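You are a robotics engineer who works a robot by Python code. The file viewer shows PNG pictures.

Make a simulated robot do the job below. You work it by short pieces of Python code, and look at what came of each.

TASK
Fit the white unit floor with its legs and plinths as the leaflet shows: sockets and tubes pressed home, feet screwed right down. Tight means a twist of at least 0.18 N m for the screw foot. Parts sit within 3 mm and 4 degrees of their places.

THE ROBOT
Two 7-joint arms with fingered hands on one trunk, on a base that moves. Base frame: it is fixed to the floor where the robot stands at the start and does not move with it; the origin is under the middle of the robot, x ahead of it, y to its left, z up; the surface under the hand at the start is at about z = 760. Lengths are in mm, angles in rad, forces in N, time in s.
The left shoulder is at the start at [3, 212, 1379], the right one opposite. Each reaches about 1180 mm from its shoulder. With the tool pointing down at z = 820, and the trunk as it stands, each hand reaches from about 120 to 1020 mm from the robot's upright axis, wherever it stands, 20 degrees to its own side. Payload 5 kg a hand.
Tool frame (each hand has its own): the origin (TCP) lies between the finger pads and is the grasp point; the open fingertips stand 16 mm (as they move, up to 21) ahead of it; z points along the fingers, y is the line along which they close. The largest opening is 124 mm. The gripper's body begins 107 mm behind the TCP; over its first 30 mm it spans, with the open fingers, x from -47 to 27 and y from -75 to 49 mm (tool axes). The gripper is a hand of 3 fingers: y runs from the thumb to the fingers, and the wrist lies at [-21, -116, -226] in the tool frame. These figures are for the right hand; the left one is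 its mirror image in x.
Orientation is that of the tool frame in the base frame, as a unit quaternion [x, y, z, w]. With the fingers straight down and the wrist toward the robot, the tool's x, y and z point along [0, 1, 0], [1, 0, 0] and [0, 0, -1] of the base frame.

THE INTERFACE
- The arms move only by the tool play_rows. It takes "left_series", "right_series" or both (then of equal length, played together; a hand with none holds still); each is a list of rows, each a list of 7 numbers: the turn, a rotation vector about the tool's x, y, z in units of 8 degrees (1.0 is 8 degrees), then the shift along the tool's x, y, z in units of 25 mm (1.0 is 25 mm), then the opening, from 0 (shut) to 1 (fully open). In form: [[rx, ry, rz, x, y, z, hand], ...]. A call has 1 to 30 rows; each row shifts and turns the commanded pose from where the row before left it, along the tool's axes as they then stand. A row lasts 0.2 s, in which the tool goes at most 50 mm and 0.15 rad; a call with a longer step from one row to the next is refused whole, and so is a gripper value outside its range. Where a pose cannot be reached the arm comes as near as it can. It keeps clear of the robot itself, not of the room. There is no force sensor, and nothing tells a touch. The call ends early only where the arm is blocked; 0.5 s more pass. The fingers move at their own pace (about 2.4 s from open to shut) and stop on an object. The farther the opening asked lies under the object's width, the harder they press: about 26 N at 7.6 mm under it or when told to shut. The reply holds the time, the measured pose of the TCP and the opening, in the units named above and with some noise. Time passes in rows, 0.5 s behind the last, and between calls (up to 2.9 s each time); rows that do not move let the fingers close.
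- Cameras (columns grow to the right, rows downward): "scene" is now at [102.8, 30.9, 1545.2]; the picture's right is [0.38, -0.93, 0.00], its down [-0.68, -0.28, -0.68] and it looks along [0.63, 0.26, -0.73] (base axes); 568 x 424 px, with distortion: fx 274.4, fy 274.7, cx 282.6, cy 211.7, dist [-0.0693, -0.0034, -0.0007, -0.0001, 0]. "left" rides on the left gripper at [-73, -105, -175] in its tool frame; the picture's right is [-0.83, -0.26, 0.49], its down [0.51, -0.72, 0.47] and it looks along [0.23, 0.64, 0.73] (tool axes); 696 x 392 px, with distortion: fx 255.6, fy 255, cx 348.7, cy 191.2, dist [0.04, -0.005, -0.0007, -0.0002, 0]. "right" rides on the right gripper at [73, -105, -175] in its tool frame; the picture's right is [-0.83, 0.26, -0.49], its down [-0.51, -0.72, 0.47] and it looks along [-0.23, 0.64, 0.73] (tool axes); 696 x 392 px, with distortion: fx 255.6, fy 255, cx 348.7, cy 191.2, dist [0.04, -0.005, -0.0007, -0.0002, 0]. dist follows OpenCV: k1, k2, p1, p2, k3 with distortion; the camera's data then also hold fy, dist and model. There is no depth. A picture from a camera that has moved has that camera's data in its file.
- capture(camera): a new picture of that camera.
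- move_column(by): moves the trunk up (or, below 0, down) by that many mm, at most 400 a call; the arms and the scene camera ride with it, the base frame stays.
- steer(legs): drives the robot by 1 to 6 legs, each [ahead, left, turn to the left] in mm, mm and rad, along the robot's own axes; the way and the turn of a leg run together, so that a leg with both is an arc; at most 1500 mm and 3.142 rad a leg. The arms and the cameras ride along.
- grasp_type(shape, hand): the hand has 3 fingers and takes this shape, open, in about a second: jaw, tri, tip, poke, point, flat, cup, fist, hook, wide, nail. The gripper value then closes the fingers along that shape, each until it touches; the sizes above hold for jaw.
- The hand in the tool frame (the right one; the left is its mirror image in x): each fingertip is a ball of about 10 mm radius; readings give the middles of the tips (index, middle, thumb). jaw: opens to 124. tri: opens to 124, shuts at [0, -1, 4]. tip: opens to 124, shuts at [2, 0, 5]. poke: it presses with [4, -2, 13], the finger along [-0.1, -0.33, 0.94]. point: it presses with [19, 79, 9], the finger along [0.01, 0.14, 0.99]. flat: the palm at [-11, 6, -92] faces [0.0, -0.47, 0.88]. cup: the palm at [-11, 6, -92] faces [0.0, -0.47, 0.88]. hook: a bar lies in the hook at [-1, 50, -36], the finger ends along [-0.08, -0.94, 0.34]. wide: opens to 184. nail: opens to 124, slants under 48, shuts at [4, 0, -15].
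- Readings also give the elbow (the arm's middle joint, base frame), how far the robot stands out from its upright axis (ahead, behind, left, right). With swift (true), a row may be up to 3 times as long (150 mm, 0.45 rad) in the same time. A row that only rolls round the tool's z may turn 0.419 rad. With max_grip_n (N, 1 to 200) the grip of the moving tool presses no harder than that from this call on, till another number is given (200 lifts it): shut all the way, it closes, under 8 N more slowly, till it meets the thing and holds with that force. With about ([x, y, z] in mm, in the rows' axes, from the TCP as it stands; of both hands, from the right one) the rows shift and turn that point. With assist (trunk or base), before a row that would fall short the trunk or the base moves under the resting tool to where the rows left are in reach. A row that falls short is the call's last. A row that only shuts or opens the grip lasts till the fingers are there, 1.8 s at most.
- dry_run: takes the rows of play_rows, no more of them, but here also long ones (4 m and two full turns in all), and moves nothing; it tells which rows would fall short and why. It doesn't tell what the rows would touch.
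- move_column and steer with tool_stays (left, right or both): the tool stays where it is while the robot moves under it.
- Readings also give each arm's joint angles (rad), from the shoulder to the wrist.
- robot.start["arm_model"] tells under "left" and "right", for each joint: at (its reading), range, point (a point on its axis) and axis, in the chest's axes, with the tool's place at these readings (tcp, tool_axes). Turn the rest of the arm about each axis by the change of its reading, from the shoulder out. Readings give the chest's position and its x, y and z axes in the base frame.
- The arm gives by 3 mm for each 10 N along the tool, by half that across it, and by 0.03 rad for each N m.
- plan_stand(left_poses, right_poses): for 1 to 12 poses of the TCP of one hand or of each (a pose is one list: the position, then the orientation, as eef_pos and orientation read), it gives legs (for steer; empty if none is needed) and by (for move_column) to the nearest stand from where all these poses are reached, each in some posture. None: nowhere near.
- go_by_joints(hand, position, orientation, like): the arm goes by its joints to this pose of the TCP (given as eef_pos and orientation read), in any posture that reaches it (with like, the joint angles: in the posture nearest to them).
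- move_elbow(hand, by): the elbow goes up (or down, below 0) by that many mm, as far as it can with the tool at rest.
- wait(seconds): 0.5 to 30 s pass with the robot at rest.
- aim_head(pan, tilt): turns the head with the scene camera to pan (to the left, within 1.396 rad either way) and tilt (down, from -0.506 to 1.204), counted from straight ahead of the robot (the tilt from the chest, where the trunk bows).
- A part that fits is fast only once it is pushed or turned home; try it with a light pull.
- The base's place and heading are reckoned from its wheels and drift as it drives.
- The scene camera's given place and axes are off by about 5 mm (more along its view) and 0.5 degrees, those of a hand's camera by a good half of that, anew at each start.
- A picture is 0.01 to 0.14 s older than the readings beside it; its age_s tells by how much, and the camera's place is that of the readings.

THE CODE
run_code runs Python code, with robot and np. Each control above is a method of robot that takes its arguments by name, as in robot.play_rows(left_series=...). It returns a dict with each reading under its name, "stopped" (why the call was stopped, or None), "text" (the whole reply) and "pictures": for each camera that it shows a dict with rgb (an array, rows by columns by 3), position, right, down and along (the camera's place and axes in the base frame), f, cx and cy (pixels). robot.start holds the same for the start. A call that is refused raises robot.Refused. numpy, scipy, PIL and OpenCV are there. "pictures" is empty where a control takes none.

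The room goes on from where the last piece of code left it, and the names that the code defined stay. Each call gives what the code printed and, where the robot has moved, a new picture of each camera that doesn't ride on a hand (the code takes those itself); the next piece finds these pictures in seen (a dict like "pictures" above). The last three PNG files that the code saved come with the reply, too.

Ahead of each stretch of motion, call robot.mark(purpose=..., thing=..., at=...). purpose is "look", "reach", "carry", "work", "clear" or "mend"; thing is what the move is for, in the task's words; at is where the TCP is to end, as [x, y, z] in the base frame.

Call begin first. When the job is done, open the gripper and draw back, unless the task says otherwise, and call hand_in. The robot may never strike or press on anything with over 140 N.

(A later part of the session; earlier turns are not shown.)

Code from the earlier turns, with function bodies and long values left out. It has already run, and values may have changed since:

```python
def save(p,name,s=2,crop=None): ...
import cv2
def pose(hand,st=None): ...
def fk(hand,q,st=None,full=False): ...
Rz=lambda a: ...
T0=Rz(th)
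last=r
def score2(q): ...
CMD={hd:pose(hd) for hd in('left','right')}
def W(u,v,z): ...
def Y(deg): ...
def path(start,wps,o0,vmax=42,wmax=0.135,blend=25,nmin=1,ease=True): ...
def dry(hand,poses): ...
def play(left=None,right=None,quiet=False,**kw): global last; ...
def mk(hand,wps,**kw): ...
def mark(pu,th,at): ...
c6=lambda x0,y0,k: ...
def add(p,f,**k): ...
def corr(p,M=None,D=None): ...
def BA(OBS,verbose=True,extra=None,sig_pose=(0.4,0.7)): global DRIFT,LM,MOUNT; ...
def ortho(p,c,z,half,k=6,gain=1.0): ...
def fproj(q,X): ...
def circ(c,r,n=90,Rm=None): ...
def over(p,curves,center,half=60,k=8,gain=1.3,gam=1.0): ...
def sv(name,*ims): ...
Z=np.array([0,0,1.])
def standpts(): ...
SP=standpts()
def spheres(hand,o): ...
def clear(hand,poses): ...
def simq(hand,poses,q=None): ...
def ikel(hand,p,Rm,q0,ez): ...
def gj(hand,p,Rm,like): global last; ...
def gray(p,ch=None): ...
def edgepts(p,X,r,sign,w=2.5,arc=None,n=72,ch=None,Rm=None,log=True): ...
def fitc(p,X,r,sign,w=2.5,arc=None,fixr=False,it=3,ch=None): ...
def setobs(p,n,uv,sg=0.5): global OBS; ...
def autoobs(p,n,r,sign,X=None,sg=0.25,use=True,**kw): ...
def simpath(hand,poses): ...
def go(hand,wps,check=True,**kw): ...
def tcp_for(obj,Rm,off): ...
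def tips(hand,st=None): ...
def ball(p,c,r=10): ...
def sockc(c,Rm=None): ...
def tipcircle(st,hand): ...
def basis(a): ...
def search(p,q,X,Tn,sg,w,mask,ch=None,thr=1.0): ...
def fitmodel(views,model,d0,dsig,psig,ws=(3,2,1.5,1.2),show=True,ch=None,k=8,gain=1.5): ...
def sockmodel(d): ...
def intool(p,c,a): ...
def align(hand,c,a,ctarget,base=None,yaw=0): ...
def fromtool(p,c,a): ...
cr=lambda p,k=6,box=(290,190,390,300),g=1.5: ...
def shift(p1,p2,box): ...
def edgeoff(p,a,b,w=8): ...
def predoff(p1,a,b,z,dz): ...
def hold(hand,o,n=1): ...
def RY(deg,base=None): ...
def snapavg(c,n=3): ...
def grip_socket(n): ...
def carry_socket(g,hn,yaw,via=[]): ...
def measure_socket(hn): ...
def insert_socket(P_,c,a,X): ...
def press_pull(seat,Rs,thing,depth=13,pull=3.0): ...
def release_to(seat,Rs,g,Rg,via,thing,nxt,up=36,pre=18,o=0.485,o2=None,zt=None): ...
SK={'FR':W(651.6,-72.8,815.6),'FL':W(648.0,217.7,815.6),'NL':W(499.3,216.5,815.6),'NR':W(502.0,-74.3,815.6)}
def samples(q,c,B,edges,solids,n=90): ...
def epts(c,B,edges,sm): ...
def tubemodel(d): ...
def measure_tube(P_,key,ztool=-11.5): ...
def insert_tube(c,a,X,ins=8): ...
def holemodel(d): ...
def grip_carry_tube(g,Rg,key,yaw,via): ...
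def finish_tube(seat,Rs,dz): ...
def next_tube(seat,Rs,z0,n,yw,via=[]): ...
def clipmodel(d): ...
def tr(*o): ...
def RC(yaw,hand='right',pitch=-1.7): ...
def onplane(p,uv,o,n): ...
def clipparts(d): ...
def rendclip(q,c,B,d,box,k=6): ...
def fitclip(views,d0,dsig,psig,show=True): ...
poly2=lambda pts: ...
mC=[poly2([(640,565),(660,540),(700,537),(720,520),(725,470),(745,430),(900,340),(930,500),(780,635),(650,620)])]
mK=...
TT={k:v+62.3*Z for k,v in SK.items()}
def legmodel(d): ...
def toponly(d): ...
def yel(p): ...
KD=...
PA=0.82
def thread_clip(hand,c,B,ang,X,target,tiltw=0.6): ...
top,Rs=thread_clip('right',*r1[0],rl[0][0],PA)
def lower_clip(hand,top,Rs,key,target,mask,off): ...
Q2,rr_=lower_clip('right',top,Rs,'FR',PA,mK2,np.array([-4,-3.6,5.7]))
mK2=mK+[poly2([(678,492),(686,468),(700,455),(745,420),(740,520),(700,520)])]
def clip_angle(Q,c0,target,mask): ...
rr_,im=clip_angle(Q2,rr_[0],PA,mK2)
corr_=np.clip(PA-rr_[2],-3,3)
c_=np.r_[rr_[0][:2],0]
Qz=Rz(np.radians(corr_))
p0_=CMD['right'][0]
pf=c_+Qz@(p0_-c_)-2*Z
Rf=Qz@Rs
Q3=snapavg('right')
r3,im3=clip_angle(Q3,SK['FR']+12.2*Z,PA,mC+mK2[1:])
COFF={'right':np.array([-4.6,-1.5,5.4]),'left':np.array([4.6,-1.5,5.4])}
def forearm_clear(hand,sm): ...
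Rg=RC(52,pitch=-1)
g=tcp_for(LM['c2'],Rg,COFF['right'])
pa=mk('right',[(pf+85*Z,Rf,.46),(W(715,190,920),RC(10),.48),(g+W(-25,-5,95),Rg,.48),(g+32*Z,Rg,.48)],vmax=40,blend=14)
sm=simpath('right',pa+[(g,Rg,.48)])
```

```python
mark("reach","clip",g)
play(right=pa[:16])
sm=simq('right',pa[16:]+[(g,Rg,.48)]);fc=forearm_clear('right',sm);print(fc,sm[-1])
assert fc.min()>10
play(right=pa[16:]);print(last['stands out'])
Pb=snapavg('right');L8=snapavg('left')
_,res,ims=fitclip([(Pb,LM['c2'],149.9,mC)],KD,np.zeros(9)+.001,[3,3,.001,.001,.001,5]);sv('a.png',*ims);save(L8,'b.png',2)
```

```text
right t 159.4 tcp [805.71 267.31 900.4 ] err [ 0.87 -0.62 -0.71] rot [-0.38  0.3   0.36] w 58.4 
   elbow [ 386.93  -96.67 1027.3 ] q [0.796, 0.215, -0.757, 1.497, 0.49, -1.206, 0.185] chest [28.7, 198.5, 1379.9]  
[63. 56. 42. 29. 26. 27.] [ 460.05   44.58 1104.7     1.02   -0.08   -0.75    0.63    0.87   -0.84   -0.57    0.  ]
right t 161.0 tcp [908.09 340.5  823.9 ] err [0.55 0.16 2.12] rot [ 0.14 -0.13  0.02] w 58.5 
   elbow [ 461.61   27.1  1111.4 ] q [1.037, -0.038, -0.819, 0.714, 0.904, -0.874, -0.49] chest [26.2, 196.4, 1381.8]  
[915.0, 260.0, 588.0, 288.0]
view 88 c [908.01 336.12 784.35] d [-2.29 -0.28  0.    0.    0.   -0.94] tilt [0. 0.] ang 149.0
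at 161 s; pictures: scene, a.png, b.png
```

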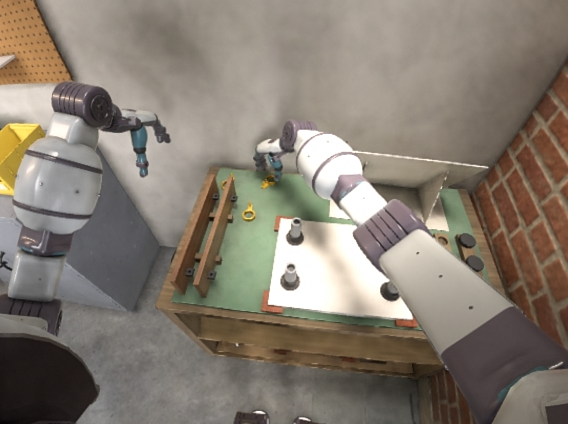

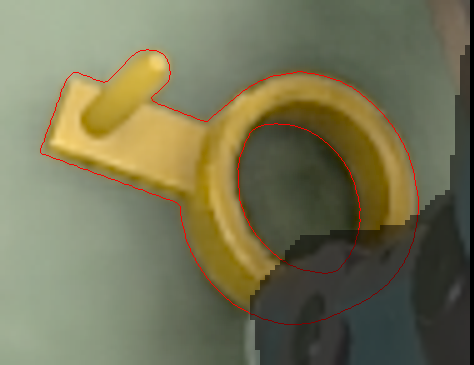

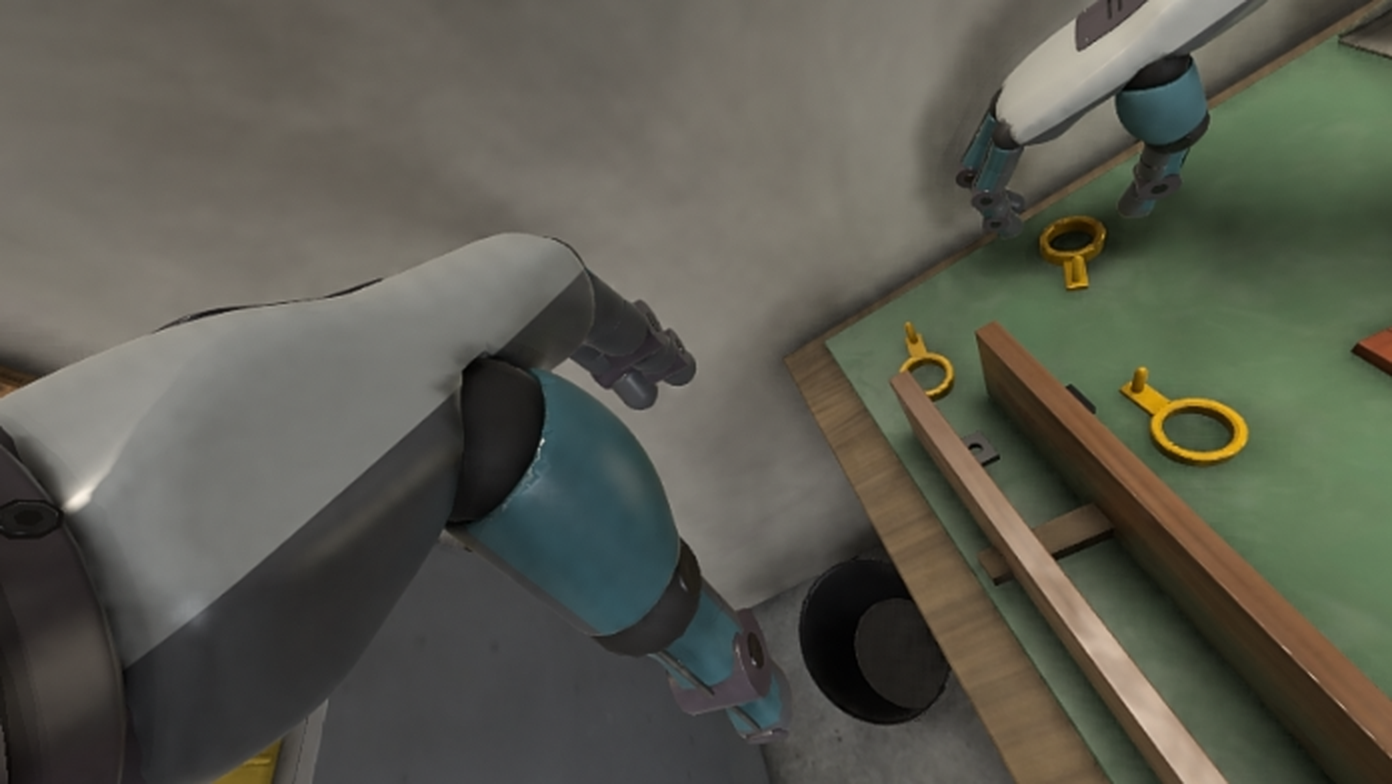

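```python
pr,Rr_=pose('right');a8=c6(460,10,8)
im=np.ascontiguousarray(cr(L8,8,(460,10,620,135),1.5))
for xx,col in((0,(255,0,0)),):
    for y in range(-90,91,10):
        for z in range(-130,21,10):
            uv=(fproj(corr(L8),pr+Rr_@[xx,y,z])[0]-[460,10]+.5)*8-.5
            cv2.circle(im,(int(uv[0]),int(uv[1])),4 if (y%50==0 and z%50==0) else 2,col if y%50 else (255,255,0),-1)
for t in tips('right'):
    uv=(fproj(corr(L8),t)[0]-[460,10]+.5)*8-.5;cv2.circle(im,(int(uv[0]),int(uv[1])),5,(0,255,255),-1)
sv('a.png',im);print(Rr_.T@(corr(L8)['position']-pr),last['right_fingertips'])
```

```text
[ 367.72   -0.7  -389.45] [[7.9, 39.1, 4.7], [-16.0, 39.5, 5.3], [0.2, -39.4, 4.1]]
at 161 s; pictures: a.png
```

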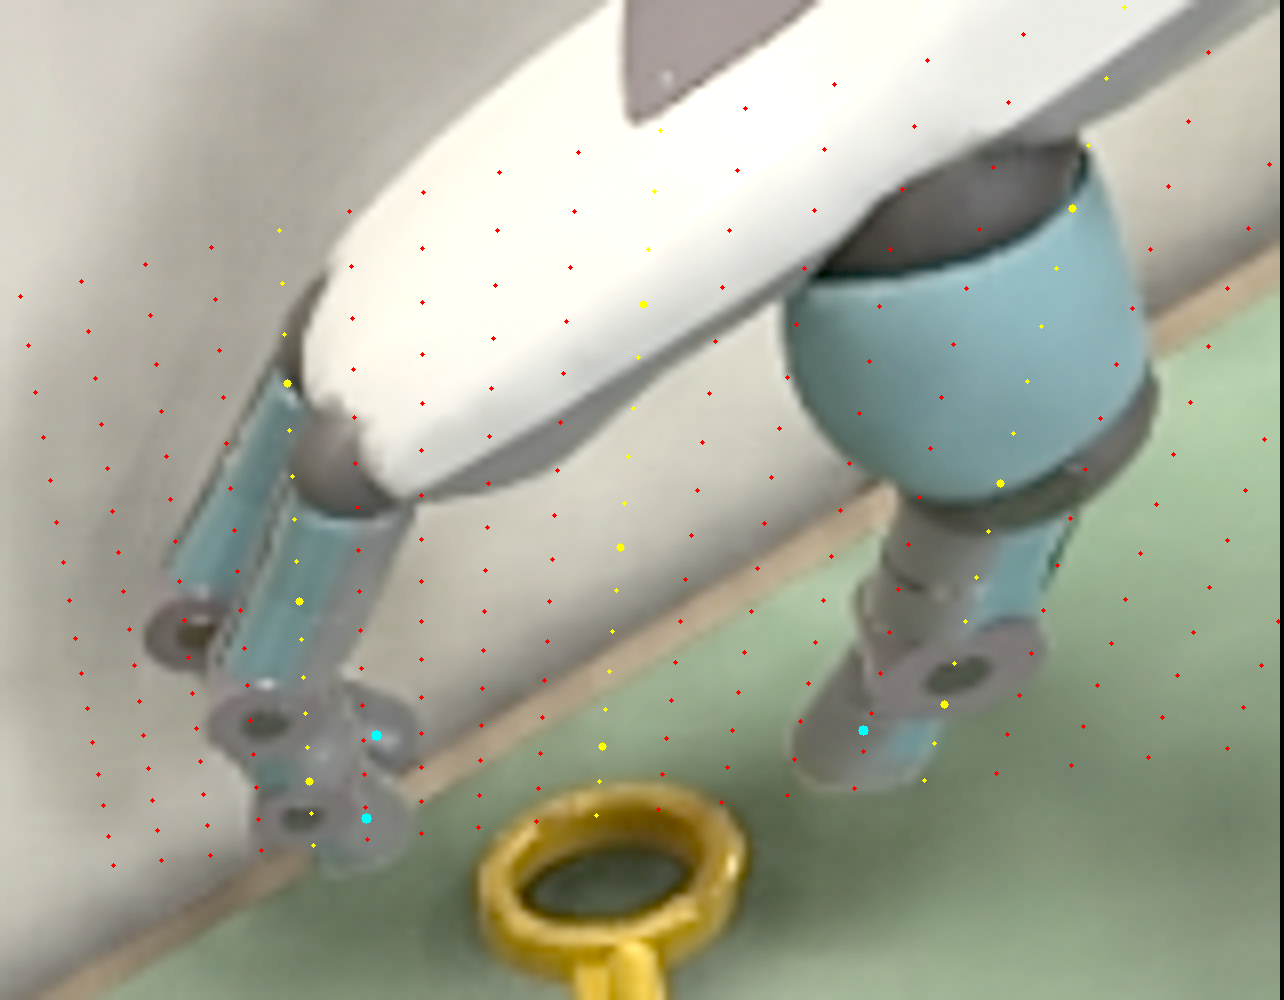

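```python
cc=LM['c2']+W(-1.6,-.3,0);g=tcp_for(cc,Rg,COFF['right'])
play(right=mk('right',[(g,Rg,0.45)],vmax=12)+[(g,Rg,0.0)],max_grip_n=12);print(last['right_fingertips'],tipcircle(last,'right'));zg=pose('right')[0][2]
Rm=RC(83,pitch=-1);mark("carry","clip",tcp_for(SK['NL']+12*Z,Rm,COFF['right']))
play(right=[(g+z*Z,Rg,0) for z in(3,8,15,25)]);print(last['right_fingertips'],tipcircle(last,'right'))
Ph=snapavg('right');L9=snapavg('left')
tc,_=tipcircle(last,'right');c0,a0=fromtool(Ph,np.r_[tc,5.6],np.array([0,.02,-1]))
_,r1,ims=fitclip([(Ph,c0,149,mK,a0)],KD,np.zeros(9)+.001,[3,3,.001,2,2,8]);print(intool(Ph,r1[0][0],r1[0][1][:,2]))
sv('a.png',*ims,cr(L9,7,(490,60,590,150),1.5))
```

```text
right t 163.5 tcp [906.74 340.04 790.7 ] err [0.8  0.   0.92] rot [ 0.04 -0.09  0.02] w 37.0 
   elbow [ 469.3    28.48 1119.  ] q [1.068, -0.035, -0.949, 0.634, 1.037, -0.784, -0.515] chest [28.0, 195.5, 1381.4]  
[[9.5, 26.0, 5.0], [-16.1, 27.1, 4.6], [-0.3, -30.2, 2.4]] (array([-4.46, -0.52]), np.float64(29.97095778509669))
right t 164.7 tcp [907.4  338.76 814.5 ] err [ 1.46 -1.27 -0.28] rot [-0.01 -0.2   0.01] w 34.9 
   elbow [ 472.07   15.   1116.6 ] q [1.072, -0.005, -0.955, 0.717, 1.007, -0.827, -0.452] chest [27.8, 195.1, 1381.5]  
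[[9.0, 25.2, 4.5], [-16.1, 27.1, 4.6], [-0.2, -29.5, 3.0]] (array([-5.57, -0.47]), np.float64(29.517792335483925))
view 90 c [911.46 336.63 809.39] d [-0.4   0.46  0.    2.16  1.13 -0.62] tilt [2.19 1.24] ang 148.3
(array([-4.97, -0.36,  5.6 ]), array([-0.02,  0.06, -1.  ]))
at 165 s; pictures: scene, a.png
```

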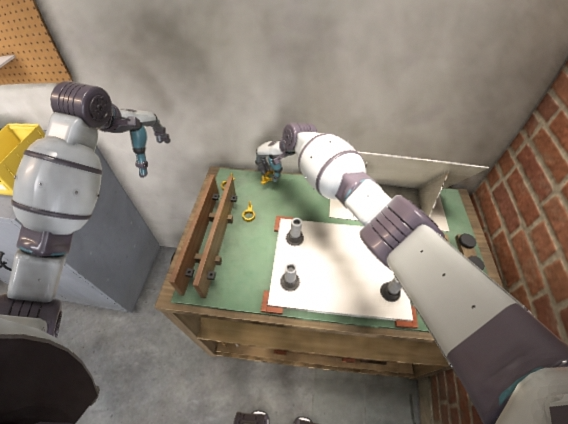

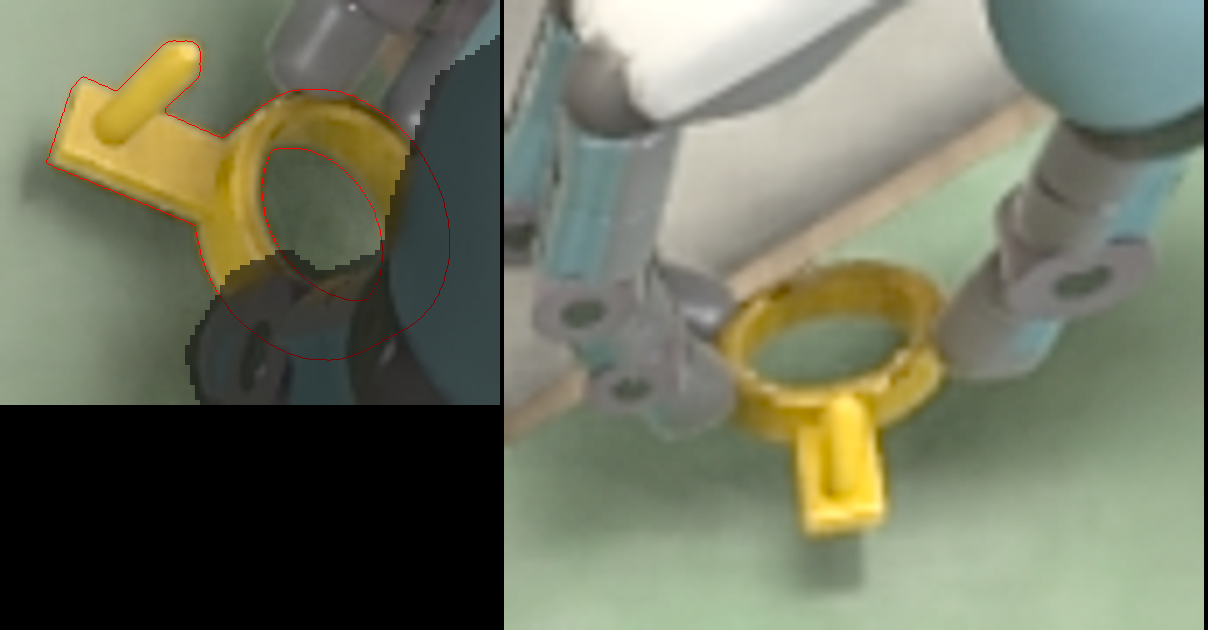

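```python
off=np.array([-5,-.4,5.6]);Rm=RC(84.3,pitch=-2.5)
tgt=tcp_for(TT['NL']+22*Z,Rm,off)-Rm[:,0]*44+Rm[:,1]*32
pa=mk('right',[(g+W(-25,-5,122),Rg,0),(W(760,310,920),RC(58),0),(tgt+10*Z,Rm,0),(tgt,Rm,0)],vmax=36,blend=14)
sm=simpath('right',pa+[(tcp_for(TT['NL'],Rm,off),Rm,0),(tcp_for(SK['NL']+12*Z,Rm,off),Rm,0)]);print(forearm_clear('right',sm));print(sm[:,1].round())
assert sm[:,1].min()>-350 and sm[:,10].max()<1
play(right=pa)
def measure_clip(hand,key,off,ang0,mask):
    P_=snapavg(hand)
    d,rl,iml=fitmodel([(P_,TT[key],mask)],legmodel,[62.3],np.array([3.]),np.array([3,3,.3,.01,.01]),k=8,gain=1.0)
    c0,a0=fromtool(P_,off,np.array([0,.04,-1]))
    _,r1,ims=fitclip([(P_,c0,ang0,mask,a0)],KD,np.zeros(9)+.001,[3,3,.001,1.5,1.5,8]);print(intool(P_,r1[0][0],r1[0][1][:,2]))
    sv('a.png',*iml,*ims);return P_,r1[0],rl[0][0]
P_,r1,X=measure_clip('right','NL',off,180.8,mK)
```

```text
sim: elbow v -299.0 1.0 z 1048.0 1122.0 end elbow [ 283. -294. 1048.] q [ 0.64  0.67 -1.08  2.01  1.05 -1.   -0.44] err 0.0 stand 15.0
[ 24.  35.  53.  65.  77.  85.  94. 102. 115. 132. 140. 140. 142. 138. 140. 108.]
[   1.  -22.  -40.  -65.  -93. -117. -141. -164. -185. -206. -226. -244. -262. -265. -299. -294.]
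right t 168.1 tcp [541.12 242.79 905.6 ] err [-0.18 -1.81 -1.31] rot [-0.09 -0.    0.08] w 34.7 
   elbow [ 333.85 -264.33 1066.3 ] q [0.773, 0.609, -1.045, 1.998, 1.126, -1.115, -0.386] chest [27.8, 195.6, 1381.6]  
dims [62.54] [0.29]
view 92 c [497.93 216.63 878.28] d [-1.37  0.13  0.38  0.01 -0.  ] +- [0.05 0.09 0.21 0.01 0.01] n [46, 41, 23, 49, 58, 27, 28, 31] med 0.21
view 92 c [544.96 243.73 901.88] d [ 0.36 -0.75  0.   -0.85 -3.61 -2.54] tilt [-0.75 -3.92] ang 178.2
(array([-5.43, -1.11,  5.57]), array([ 0.01, -0.02, -1.  ]))
at 168 s; pictures: scene, a.png
```

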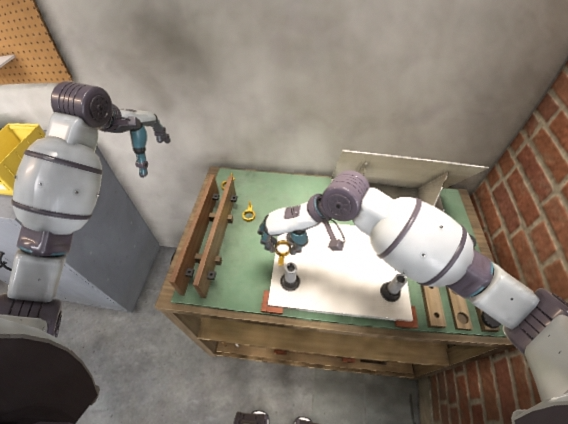

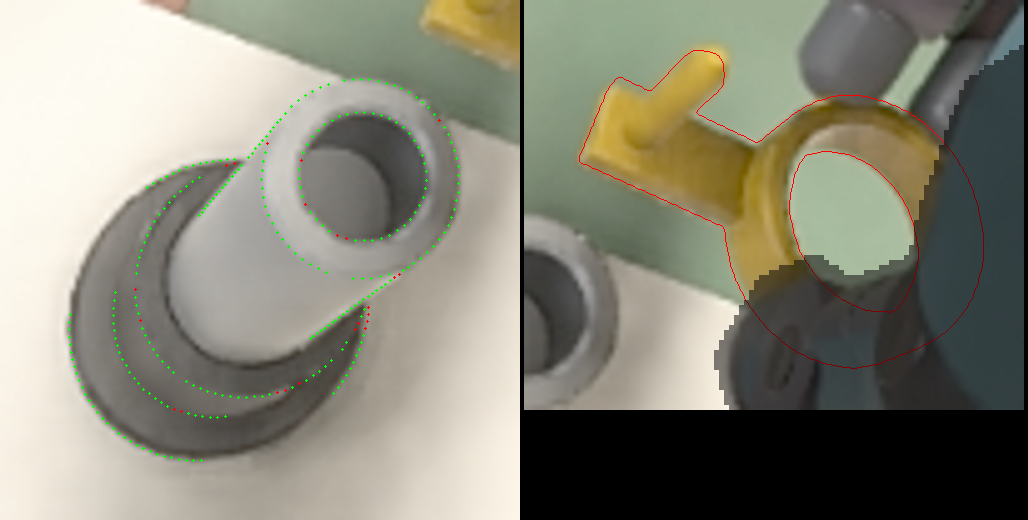

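```python
def innermask(p,c,B,r=18.2): return cv2.convexHull(fproj(corr(p),circ(c,r,40,B)).astype(np.float32))[:,0]
ims=[]
for p,an in((Ph,148.5),(P_,180.8)):
    c0,a0=fromtool(p,off,np.array([0,.04,-1]));m=mK+[innermask(p,c0,basis(a0))]
    _,r,im=fitclip([(p,c0,an,m,a0)],KD,np.zeros(9)+.001,[3,3,.001,1,1,8]);print(intool(p,r[0][0],r[0][1][:,2]));ims+=im
sv('a.png',*ims);sv('b.png',cr(Ph,8,(275,195,375,275),1.2),cr(P_,8,(275,195,375,275),1.2))
```

```text
view 90 c [911.29 336.51 809.39] d [-0.17 -0.06  0.    2.15  0.81 -0.25] tilt [2.88 1.82] ang 148.2
(array([-4.9 , -0.55,  5.6 ]), array([-0.02,  0.07, -1.  ]))
view 92 c [545.44 244.02 901.88] d [ 0.84 -0.47  0.   -1.36  0.79 -3.04] tilt [-1.26  0.47] ang 177.8
(array([-5.88, -0.79,  5.58]), array([ 0.03,  0.05, -1.  ]))
at 168 s; pictures: a.png, b.png
```

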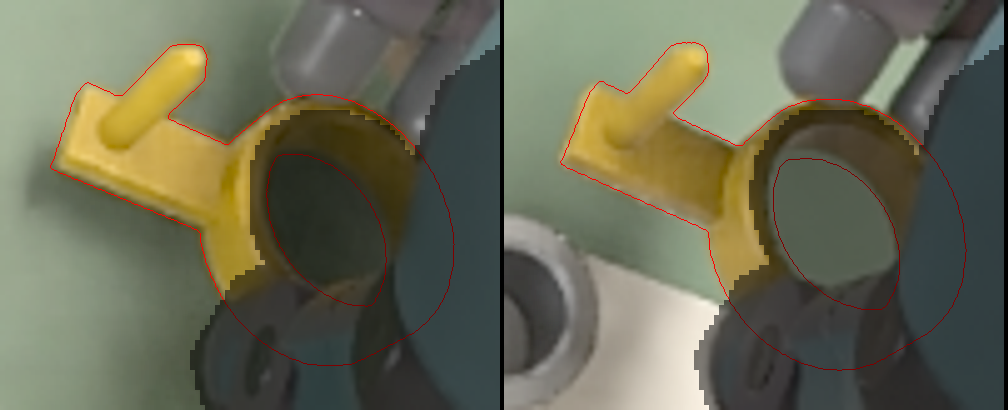

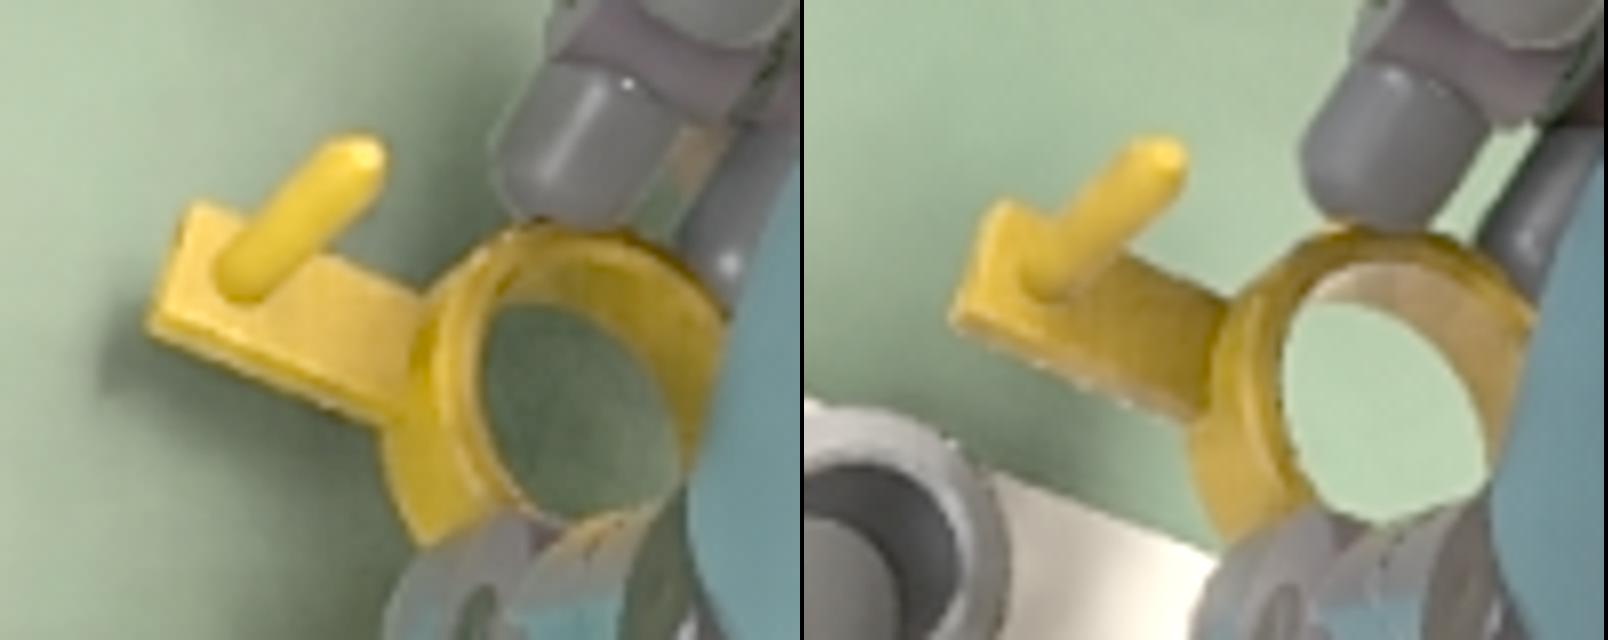

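```python
off=np.array([-5.3,-.6,5.6]);c,a=fromtool(P_,off,np.array([0,.045,-1]));a/=np.linalg.norm(a)
top,Rs=thread_clip('right',c,basis(a),179.8,X,180+PA)
Q1=snapavg('right');sh=shift(P_,Q1,(300,205,330,228));print('pin shift',sh,(pose('right')[0]-CMD['right'][0])@T0)
sv('b.png',cr(P_,7,(270,180,390,320),1.1),cr(Q1,7,(270,180,390,320),1.1))
```

```text
right t 170.2 tcp [495.44 215.75 886.4 ] err [ 1.09 -1.15  0.89] rot [0.05 0.15 0.1 ] w 34.7 
   elbow [ 299.69 -302.97 1064.  ] q [0.696, 0.695, -1.056, 2.087, 1.1, -1.075, -0.398] chest [27.7, 195.4, 1381.6]  
pin shift [1.66 0.5 ] [ 1.09 -1.15  0.89]
at 170 s; pictures: scene, b.png
```

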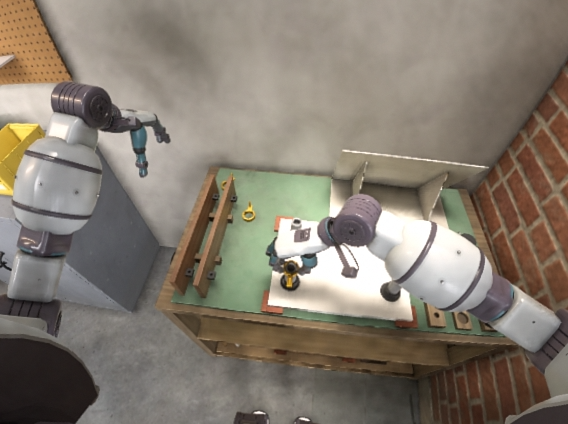

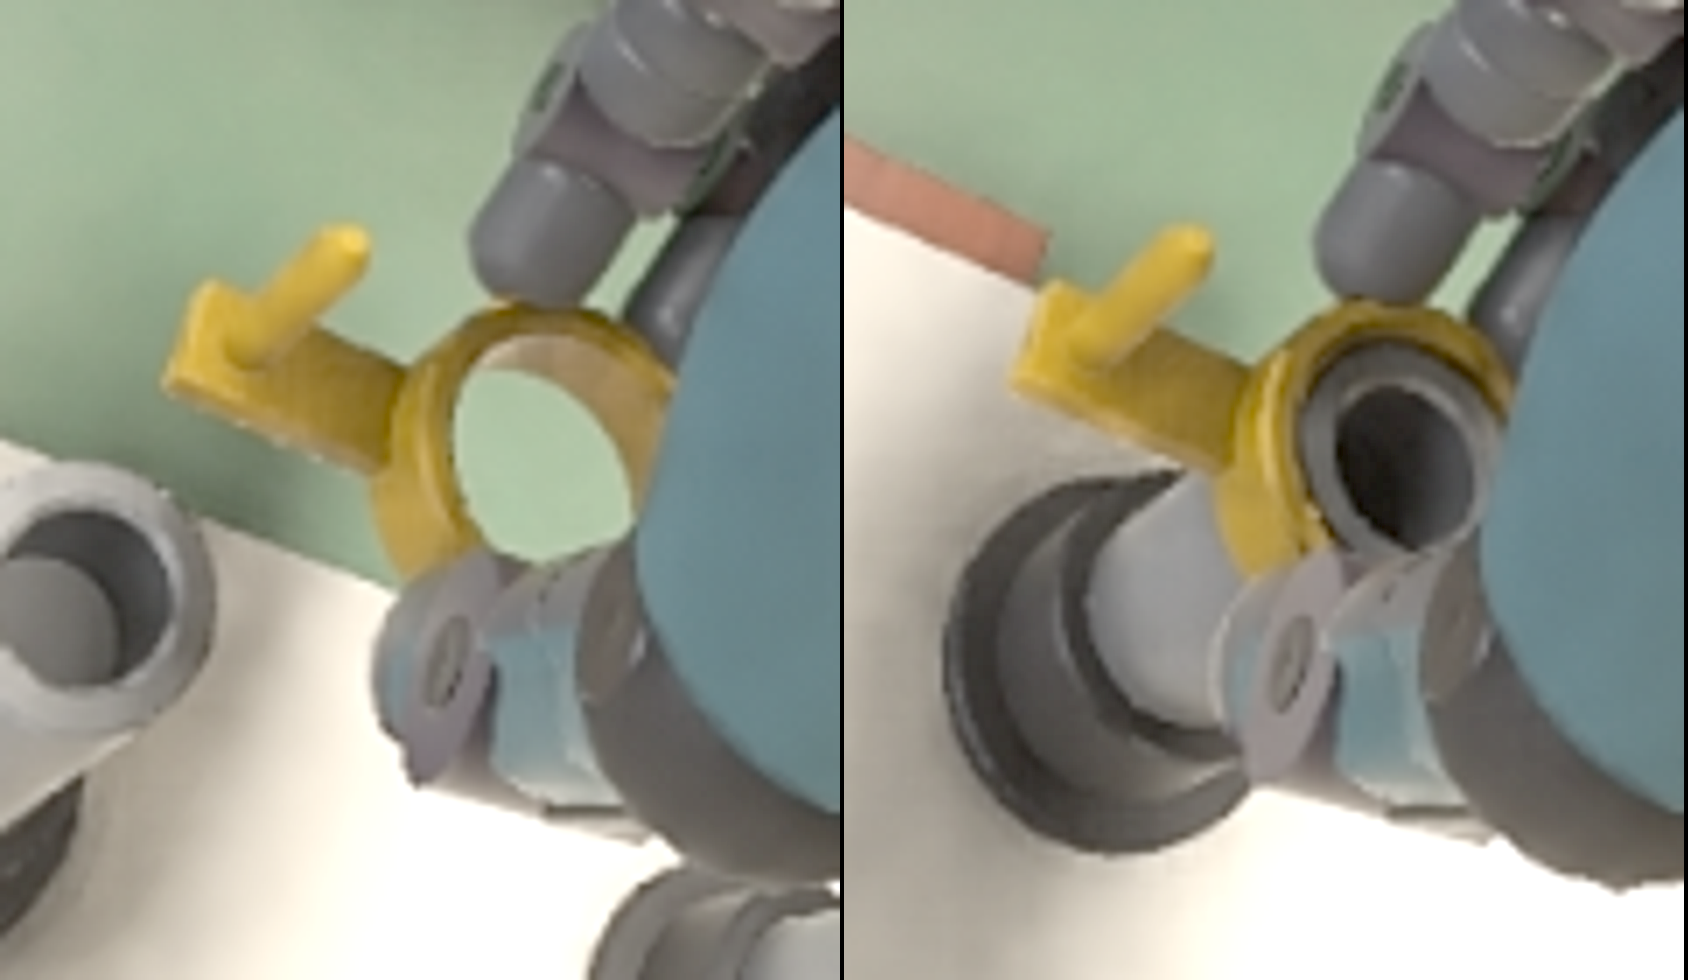

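```python
KT=np.array([22,16.5,12,14,48.5,4,3.5,41.7,34.3])
def grown(d,e): return np.array(d)+e*np.array([1,-1,0,2,1,0,1,0,1.])
def fitclip2(p,c0,ang0,mask,tilt=0.001,a0=Z,show=True,zs=.001):
    """one view; the outline may grow or shrink evenly"""
    q=corr(p);x=np.zeros(7);sig=np.array([3,3,zs,tilt,tilt,8,.7]);free=sig>.011
    def ps(x): return c0+T0@x[:3],basis(a0+T0@np.r_[np.radians(x[3:5]),0])@Rz(np.radians(ang0+x[5]))
    c,B=ps(x);uv=fproj(q,c+np.vstack(clipparts(KT))@B.T);Hh,Ww=p['rgb'].shape[:2]
    b=(max(0,int(uv[:,0].min()-9)),max(0,int(uv[:,1].min()-9)),min(Ww,int(uv[:,0].max()+10)),min(Hh,int(uv[:,1].max()+10)))
    ob=yel(p)[b[1]:b[3],b[0]:b[2]].astype(np.float32);m=np.ones((Hh,Ww),np.uint8)
    for pl in(mask or []): cv2.fillPoly(m,[np.round(pl).astype(np.int32)],0)
    wt=cv2.erode(m,np.ones((3,3),np.uint8))[b[1]:b[3],b[0]:b[2]].astype(np.float32)
    def rd(x):
        c,B=ps(x);g_=cv2.GaussianBlur(rendclip(q,c,B,KT,b),(0,0),1.0);return np.clip((g_-.5+x[6]*.36)/.55+.5,0,1).astype(np.float32)
    for bl in(2.5,1.0):
        f=lambda x:np.r_[cv2.GaussianBlur((rd(x)-ob)*wt,(0,0),bl).ravel()/.15,x/sig]
        for it in range(7):
            r=f(x);J=[]
            for j in np.where(free)[0]:
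                e=np.zeros(7);e[j]=[.25,.25,.25,.6,.6,.6,.15][j];J.append((f(x+e)-f(x-e))/(2*e[j]))
            dx=np.linalg.lstsq(np.array(J).T,-r,rcond=None)[0];x[free]+=dx;x[6]=np.clip(x[6],-.6,.6)
            if np.abs(dx).max()<.02: break
    c,B=ps(x);ang=np.degrees(np.arctan2(B[:,0]@T0[:,1],B[:,0]@T0[:,0]))
    print('view',p.get('id'),'c',c@T0,'tilt',np.degrees(B[:,2]@T0)[:2],'ang %.1f grow %.2f'%(ang,x[6]),'pin',((c+B[:,0]*41.7)@T0)[:2])
    k=max(2,int(560/(b[2]-b[0])));im=np.ascontiguousarray(cr(p,k,b,1.0));mm_=cv2.resize(rd(x),None,fx=k,fy=k,interpolation=cv2.INTER_CUBIC)>.5
    cv2.drawContours(im,cv2.findContours(mm_.astype(np.uint8),cv2.RETR_LIST,cv2.CHAIN_APPROX_NONE)[0],-1,(255,0,0),1)
    im[cv2.resize(wt,None,fx=k,fy=k,interpolation=cv2.INTER_NEAREST)<.5]//=2
    return (c,B,ang),im
def tubemask(p,c,h=62,r=17.6): return cv2.convexHull(fproj(corr(p),np.vstack([circ(c,r,40),circ(c+h*Z,r,40)])).astype(np.float32))[:,0]
go('right',[(top-61.5*Z,Rs,0)],vmax=12,check=False)
Q2=snapavg('right');S6=snapavg('scene',6)
c0,a0=fromtool(Q2,off,Rs.T@Z)
rr_,im=fitclip2(Q2,c0,180+PA,mK+[tubemask(Q2,c0,50)])
for p,an in((Ph,148.5),(P_,180)):
    c1,a1=fromtool(p,off,np.array([0,.045,-1]));r_,_=fitclip2(p,c1,an,mK+[innermask(p,c1,basis(a1))],a0=a1);print(intool(p,r_[0],Z))
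fitclip2(Q3,SK['FR']+12*Z,PA,mC+[tubemask(Q3,SK['FR']+12*Z,50)])
sv('a.png',im,cr(S6,12,(270,255,310,305),1.0))
```

```text
right t 171.9 tcp [495.21 216.38 833.8 ] err [ 0.86 -0.52 -0.21] rot [ 0.03 -0.07  0.09] w 34.3 
   elbow [ 281.97 -293.81 1049.4 ] q [0.648, 0.681, -1.084, 2.014, 1.066, -1.005, -0.461] chest [27.7, 197.5, 1381.7]  
view 94 c [499.94 213.97 829.81] tilt [0. 0.] ang 178.8 grow 0.02 pin [458.25 214.84]
view 90 c [911.31 336.03 809.38] tilt [0.92 1.23] ang 146.8 grow 0.60 pin [876.39 358.84]
(array([-5.21, -0.92,  5.59]), array([-0.  ,  0.02, -1.  ]))
view 92 c [544.85 244.19 901.87] tilt [ 0.13 -0.04] ang 178.7 grow -0.08 pin [503.16 245.13]
(array([-5.28, -0.67,  5.6 ]), array([ 0.  ,  0.05, -1.  ]))
view 87 c [653.05 -72.62 827.6 ] tilt [0. 0.] ang 0.1 grow 0.04 pin [694.75 -72.52]
at 172 s; pictures: scene, a.png
```

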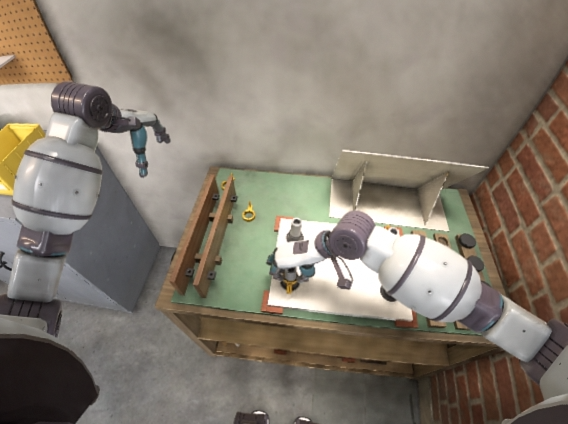

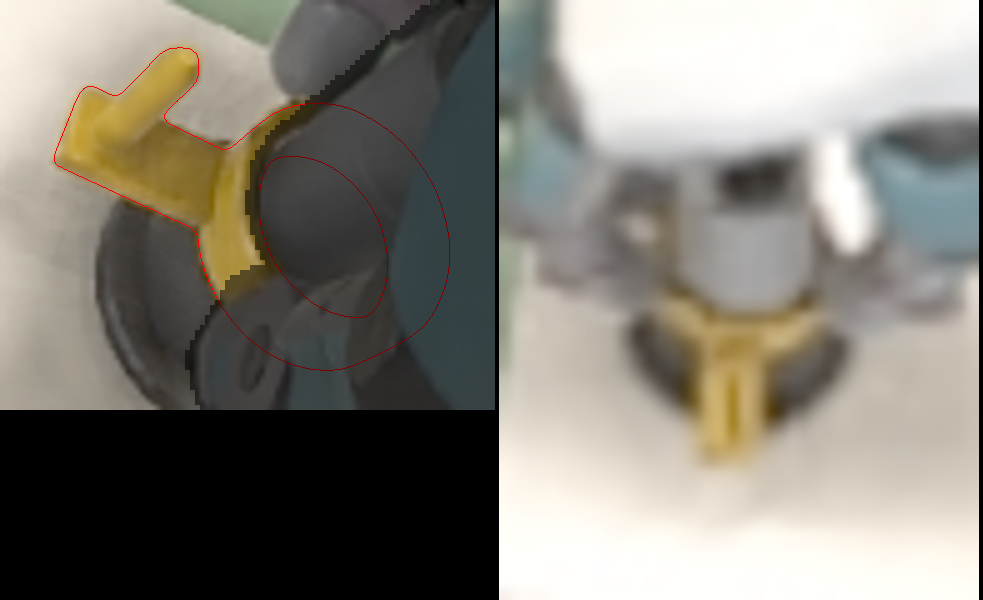

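```python
def seat_clip(hand,rr_,target,Rs,gain=1.0):
    cor=np.clip(((target-rr_[2]+180)%360-180)*gain,-5,5);c_=np.r_[rr_[0][:2],0];Qz=Rz(np.radians(cor));p0_=CMD[hand][0]
    pf=c_+Qz@(p0_-c_)-2.2*Z;Rf=Qz@Rs
    play(**{hand:[(pf,Rf,0)]*2},quiet=True);mark("clear","clip",pf+90*Z);play(**{hand:[(pf,Rf,.46)]});return pf,Rf
pf,Rf=seat_clip('right',rr_,180+PA,Rs,0.8)
Q3=snapavg('right');r3,im=fitclip2(Q3,SK['NL']+12*Z,180+PA,mC+[tubemask(Q3,SK['NL']+12*Z,50)]);sv('a.png',im)
Rg=RC(-55,pitch=-1);g=tcp_for(LM['c0'],Rg,COFF['right'])
pa=mk('right',[(pf+85*Z,Rf,.46),(W(620,300,925),RC(15),.44),(g+130*Z,Rg,.44),(g,Rg,.44)],vmax=40,blend=14)
sm=simpath('right',pa);print(sm[-6:]);dry('right',pa)
g=tcp_for(LM['c0'],Rg,COFF['left'])
pa=mk('left',[(g+130*Z,Rg,.44),(g,Rg,.44)],vmax=40,blend=14)
sm=simpath('left',pa);print(sm[-3:]);dry('left',pa);
```

```text
right t 174.0 tcp [496.03 216.49 832.1 ] err [ 1.76 -0.25  0.29] rot [ 0.02 -0.22  0.08] w 57.3 
   elbow [ 285.89 -295.74 1053.1 ] q [0.656, 0.679, -1.091, 2.002, 1.089, -1.007, -0.499] chest [29.1, 197.1, 1381.7]  
view 96 c [499.97 216.38 827.6 ] tilt [0. 0.] ang -179.7 grow 0.04 pin [458.27 216.2 ]
sim: elbow v -300.0 151.0 z 973.0 1071.0 end elbow [ 343.  151. 1023.] q [ 0.71 -0.31 -0.8   1.   -0.43 -1.75  1.71] err 0.0 stand 193.0
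[[ 356.99  112.07 1017.36    0.73   -0.22   -0.83    1.38   -0.38   -1.95    1.46    0.  ]
 [ 362.94  140.98 1034.11    0.76   -0.29   -0.79    1.26   -0.42   -1.98    1.56    0.  ]
 [ 358.03  146.66 1032.67    0.75   -0.3    -0.78    1.19   -0.43   -1.93    1.61    0.  ]
 [ 350.49  146.94 1026.68    0.73   -0.3    -0.79    1.12   -0.43   -1.86    1.65    0.  ]
 [ 344.81  149.05 1023.24    0.72   -0.3    -0.79    1.05   -0.43   -1.79    1.69    0.  ]
 [ 342.77  150.94 1022.57    0.71   -0.31   -0.8     1.     -0.43   -1.75    1.71    0.  ]]
25 every row is in reach
right fingertips at the last pose, as now bent (base frame): [[719.0, 442.0, 786.0], [700.0, 424.0, 785.0], [661.0, 494.0, 785.0]]
sim: elbow v 597.0 694.0 z 977.0 1029.0 end elbow [245. 597. 977.] q [ 0.45  0.44 -0.33  1.54  0.94 -1.21 -0.73] err 0.0 stand 168.0
[[254.44 608.11 986.31   0.48   0.46  -0.31   1.63   0.95  -1.3   -0.65   0.  ]
 [247.55 601.03 979.58   0.46   0.45  -0.32   1.57   0.94  -1.24  -0.7    0.  ]
 [244.92 597.1  976.52   0.45   0.44  -0.33   1.54   0.94  -1.21  -0.73   0.  ]]
12 every row is in reach
left fingertips at the last pose, as now bent (base frame): [[721.0, 399.0, 786.0], [740.0, 415.0, 785.0], [634.0, 513.0, 786.0]]
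at 174 s; pictures: scene, a.png
```

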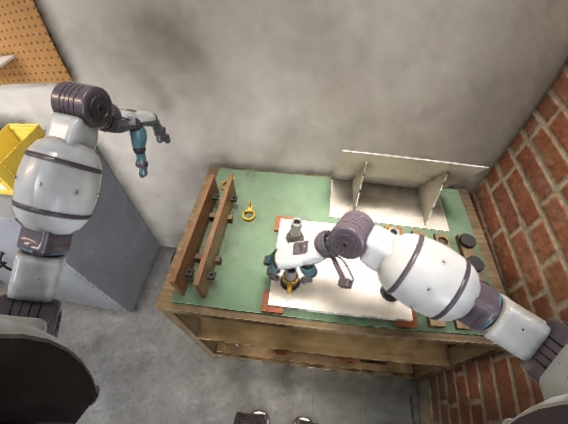

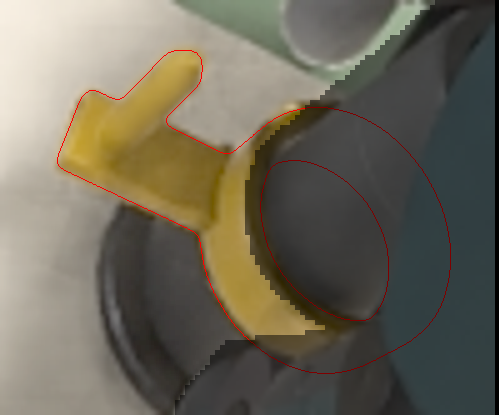

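```python
p,Rm=pose('left');print((p-CMD['left'][0])@T0)
r_=robot.dry_run(left_series=[[0,0,0,0,0,0,1]]);ft=np.array(r_['left fingertips at the last pose, as now bent (base frame)'])
print((ft-np.array(last['left_fingertips'])@CMD['left'][1].T-CMD['left'][0]).mean(0), 'cmd',CMD['left'][0],'now',p)
```

```text
[ 1.13  0.18 -1.7 ]
[ 1.34 -0.23 -0.9 ] cmd [ 640.   705.  1040.8] now [ 641.1  705.3 1039.1]
at 174 s; pictures: scene
```

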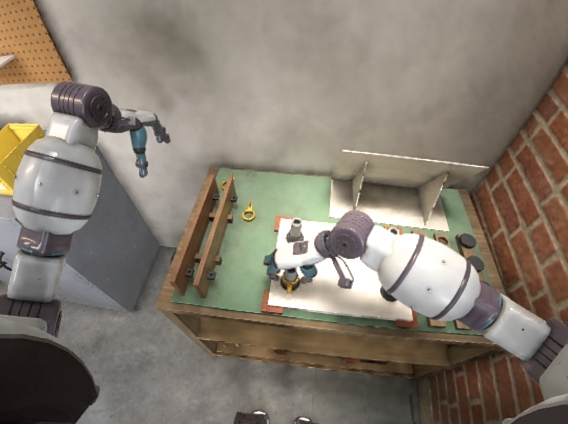

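```python
CMD['left']=(np.array([641.0,705.6,1039.2]),CMD['left'][1])
Rg=RC(-55,pitch=-1);g=tcp_for(LM['c0'],Rg,COFF['left'])
paR=mk('right',[(pf+88*Z,Rf,.46),(W(490,10,930),Y(15),.55)],vmax=40,blend=14);smR=simpath('right',paR)
paL=mk('left',[(g+W(0,20,150),Rg,.44),(g+105*Z,Rg,.44)],vmax=28,wmax=.1,blend=14);simpath('left',paL)
assert smR[:,1].min()>-365
mark("reach","clip",g)
play(left=paL,right=paR)
Pb=snapavg('left');save(Pb,'a.png',2);R20=snapavg('right');save(R20,'b.png',2)
mir=lambda ms:[np.array([(695+2.4-x,y) for x,y in m],np.float32) for m in ms]
r0,im=fitclip2(Pb,LM['c0'],5.8,None);sv('c.png',im)
```

```text
sim: elbow v -406.0 -296.0 z 1056.0 1104.0 end elbow [ 139. -406. 1104.] q [ 0.25  0.99 -0.64  2.44  0.4  -1.28  0.81] err 0.0 stand 216.0
sim: elbow v 615.0 695.0 z 996.0 1030.0 end elbow [266. 615. 996.] q [ 0.51  0.48 -0.3   1.69  0.96 -1.37 -0.59] err 0.0 stand 167.0
Traceback (most recent call last):
  File "code83", line 6, in <module>
    assert smR[:,1].min()>-365
           ^^^^^^^^^^^^^^^^^^^
AssertionError
at 174 s; pictures: none, as the robot has not moved
```

```python
paR=mk('right',[(pf+92*Z,Rf,.46)],vmax=25)
q1=simq('right',paR)[-1,3:10]
for ez in(1000,975,950):
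    q2,e=ikel('right',paR[-1][0],Rf,q1,ez);sm=simq('right',path(paR[-1][:2],[(W(490,10,930),Y(15),.55)],.46),q2)
    sm2=simq('right',path((W(490,10,930),Y(15)),[(W(620,-353,930),Y(-15),.55),(W(620,-353,810),Y(-15),.55)],.55),sm[-1,3:10])
    print(ez,fk('right',q2,full=True)[2][3]@T0,q2,'->',sm[:,1].min(),sm[-1,:10],'->',sm2[:,1].min(),sm2[-1,:3])
mark("reach","clip",g)
play(left=paL,right=paR)
Pb=snapavg('left');save(Pb,'a.png',2)
mir=lambda ms:[np.array([(695+2.4-x,y) for x,y in m],np.float32) for m in ms]
r0,im=fitclip2(Pb,LM['c0'],5.8,None);sv('c.png',im)
```

```text
1000 [ 257.66 -245.3  1000.  ] [ 0.51  0.54 -0.75  2.13  1.06 -1.36 -0.5 ] -> -307.5331529420388 [  64.82 -300.73  991.19    0.01    0.65   -0.28    2.44    0.37   -1.43    0.43] -> -374.48513243357826 [  59.65 -340.81 1023.85]
975 [ 237.  -216.3  975. ] [ 0.44  0.47 -0.65  2.13  1.02 -1.45 -0.55] -> -262.75465651853864 [  45.02 -247.42  958.33   -0.03    0.51   -0.19    2.44    0.35   -1.48    0.29] -> -325.3866751229637 [  65.14 -293.35  985.94]
950 [ 213.98 -177.83  950.  ] [ 0.37  0.38 -0.55  2.13  0.97 -1.55 -0.62] -> -208.9483333367093 [  29.71 -183.93  930.76   -0.05    0.36   -0.11    2.44    0.31   -1.54    0.13] -> -272.76451335526156 [  78.62 -242.88  955.2 ]
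left t 177.1 tcp [724.92 382.19 895.8 ] err [-0.22 -0.12  1.02] rot [-0.04  0.24  0.14] w 52.6 
   elbow [268.42 619.28 998.5 ] q [0.522, 0.489, -0.314, 1.688, 0.969, -1.36, -0.579] chest [29.3, 197.1, 1381.5]  
right t 177.1 tcp [495.72 215.52 923.6 ] err [ 1.45 -1.22 -0.21] rot [ 0.02 -0.22  0.08] w 57.3 
   elbow [ 315.28 -302.04 1079.3 ] q [0.754, 0.702, -1.049, 2.129, 1.148, -1.117, -0.38] chest [29.3, 197.1, 1381.5]  
view 97 c [729.82 387.7  784.35] tilt [0. 0.] ang 2.4 grow 0.14 pin [771.48 389.45]
at 177 s; pictures: scene, a.png, c.png
```

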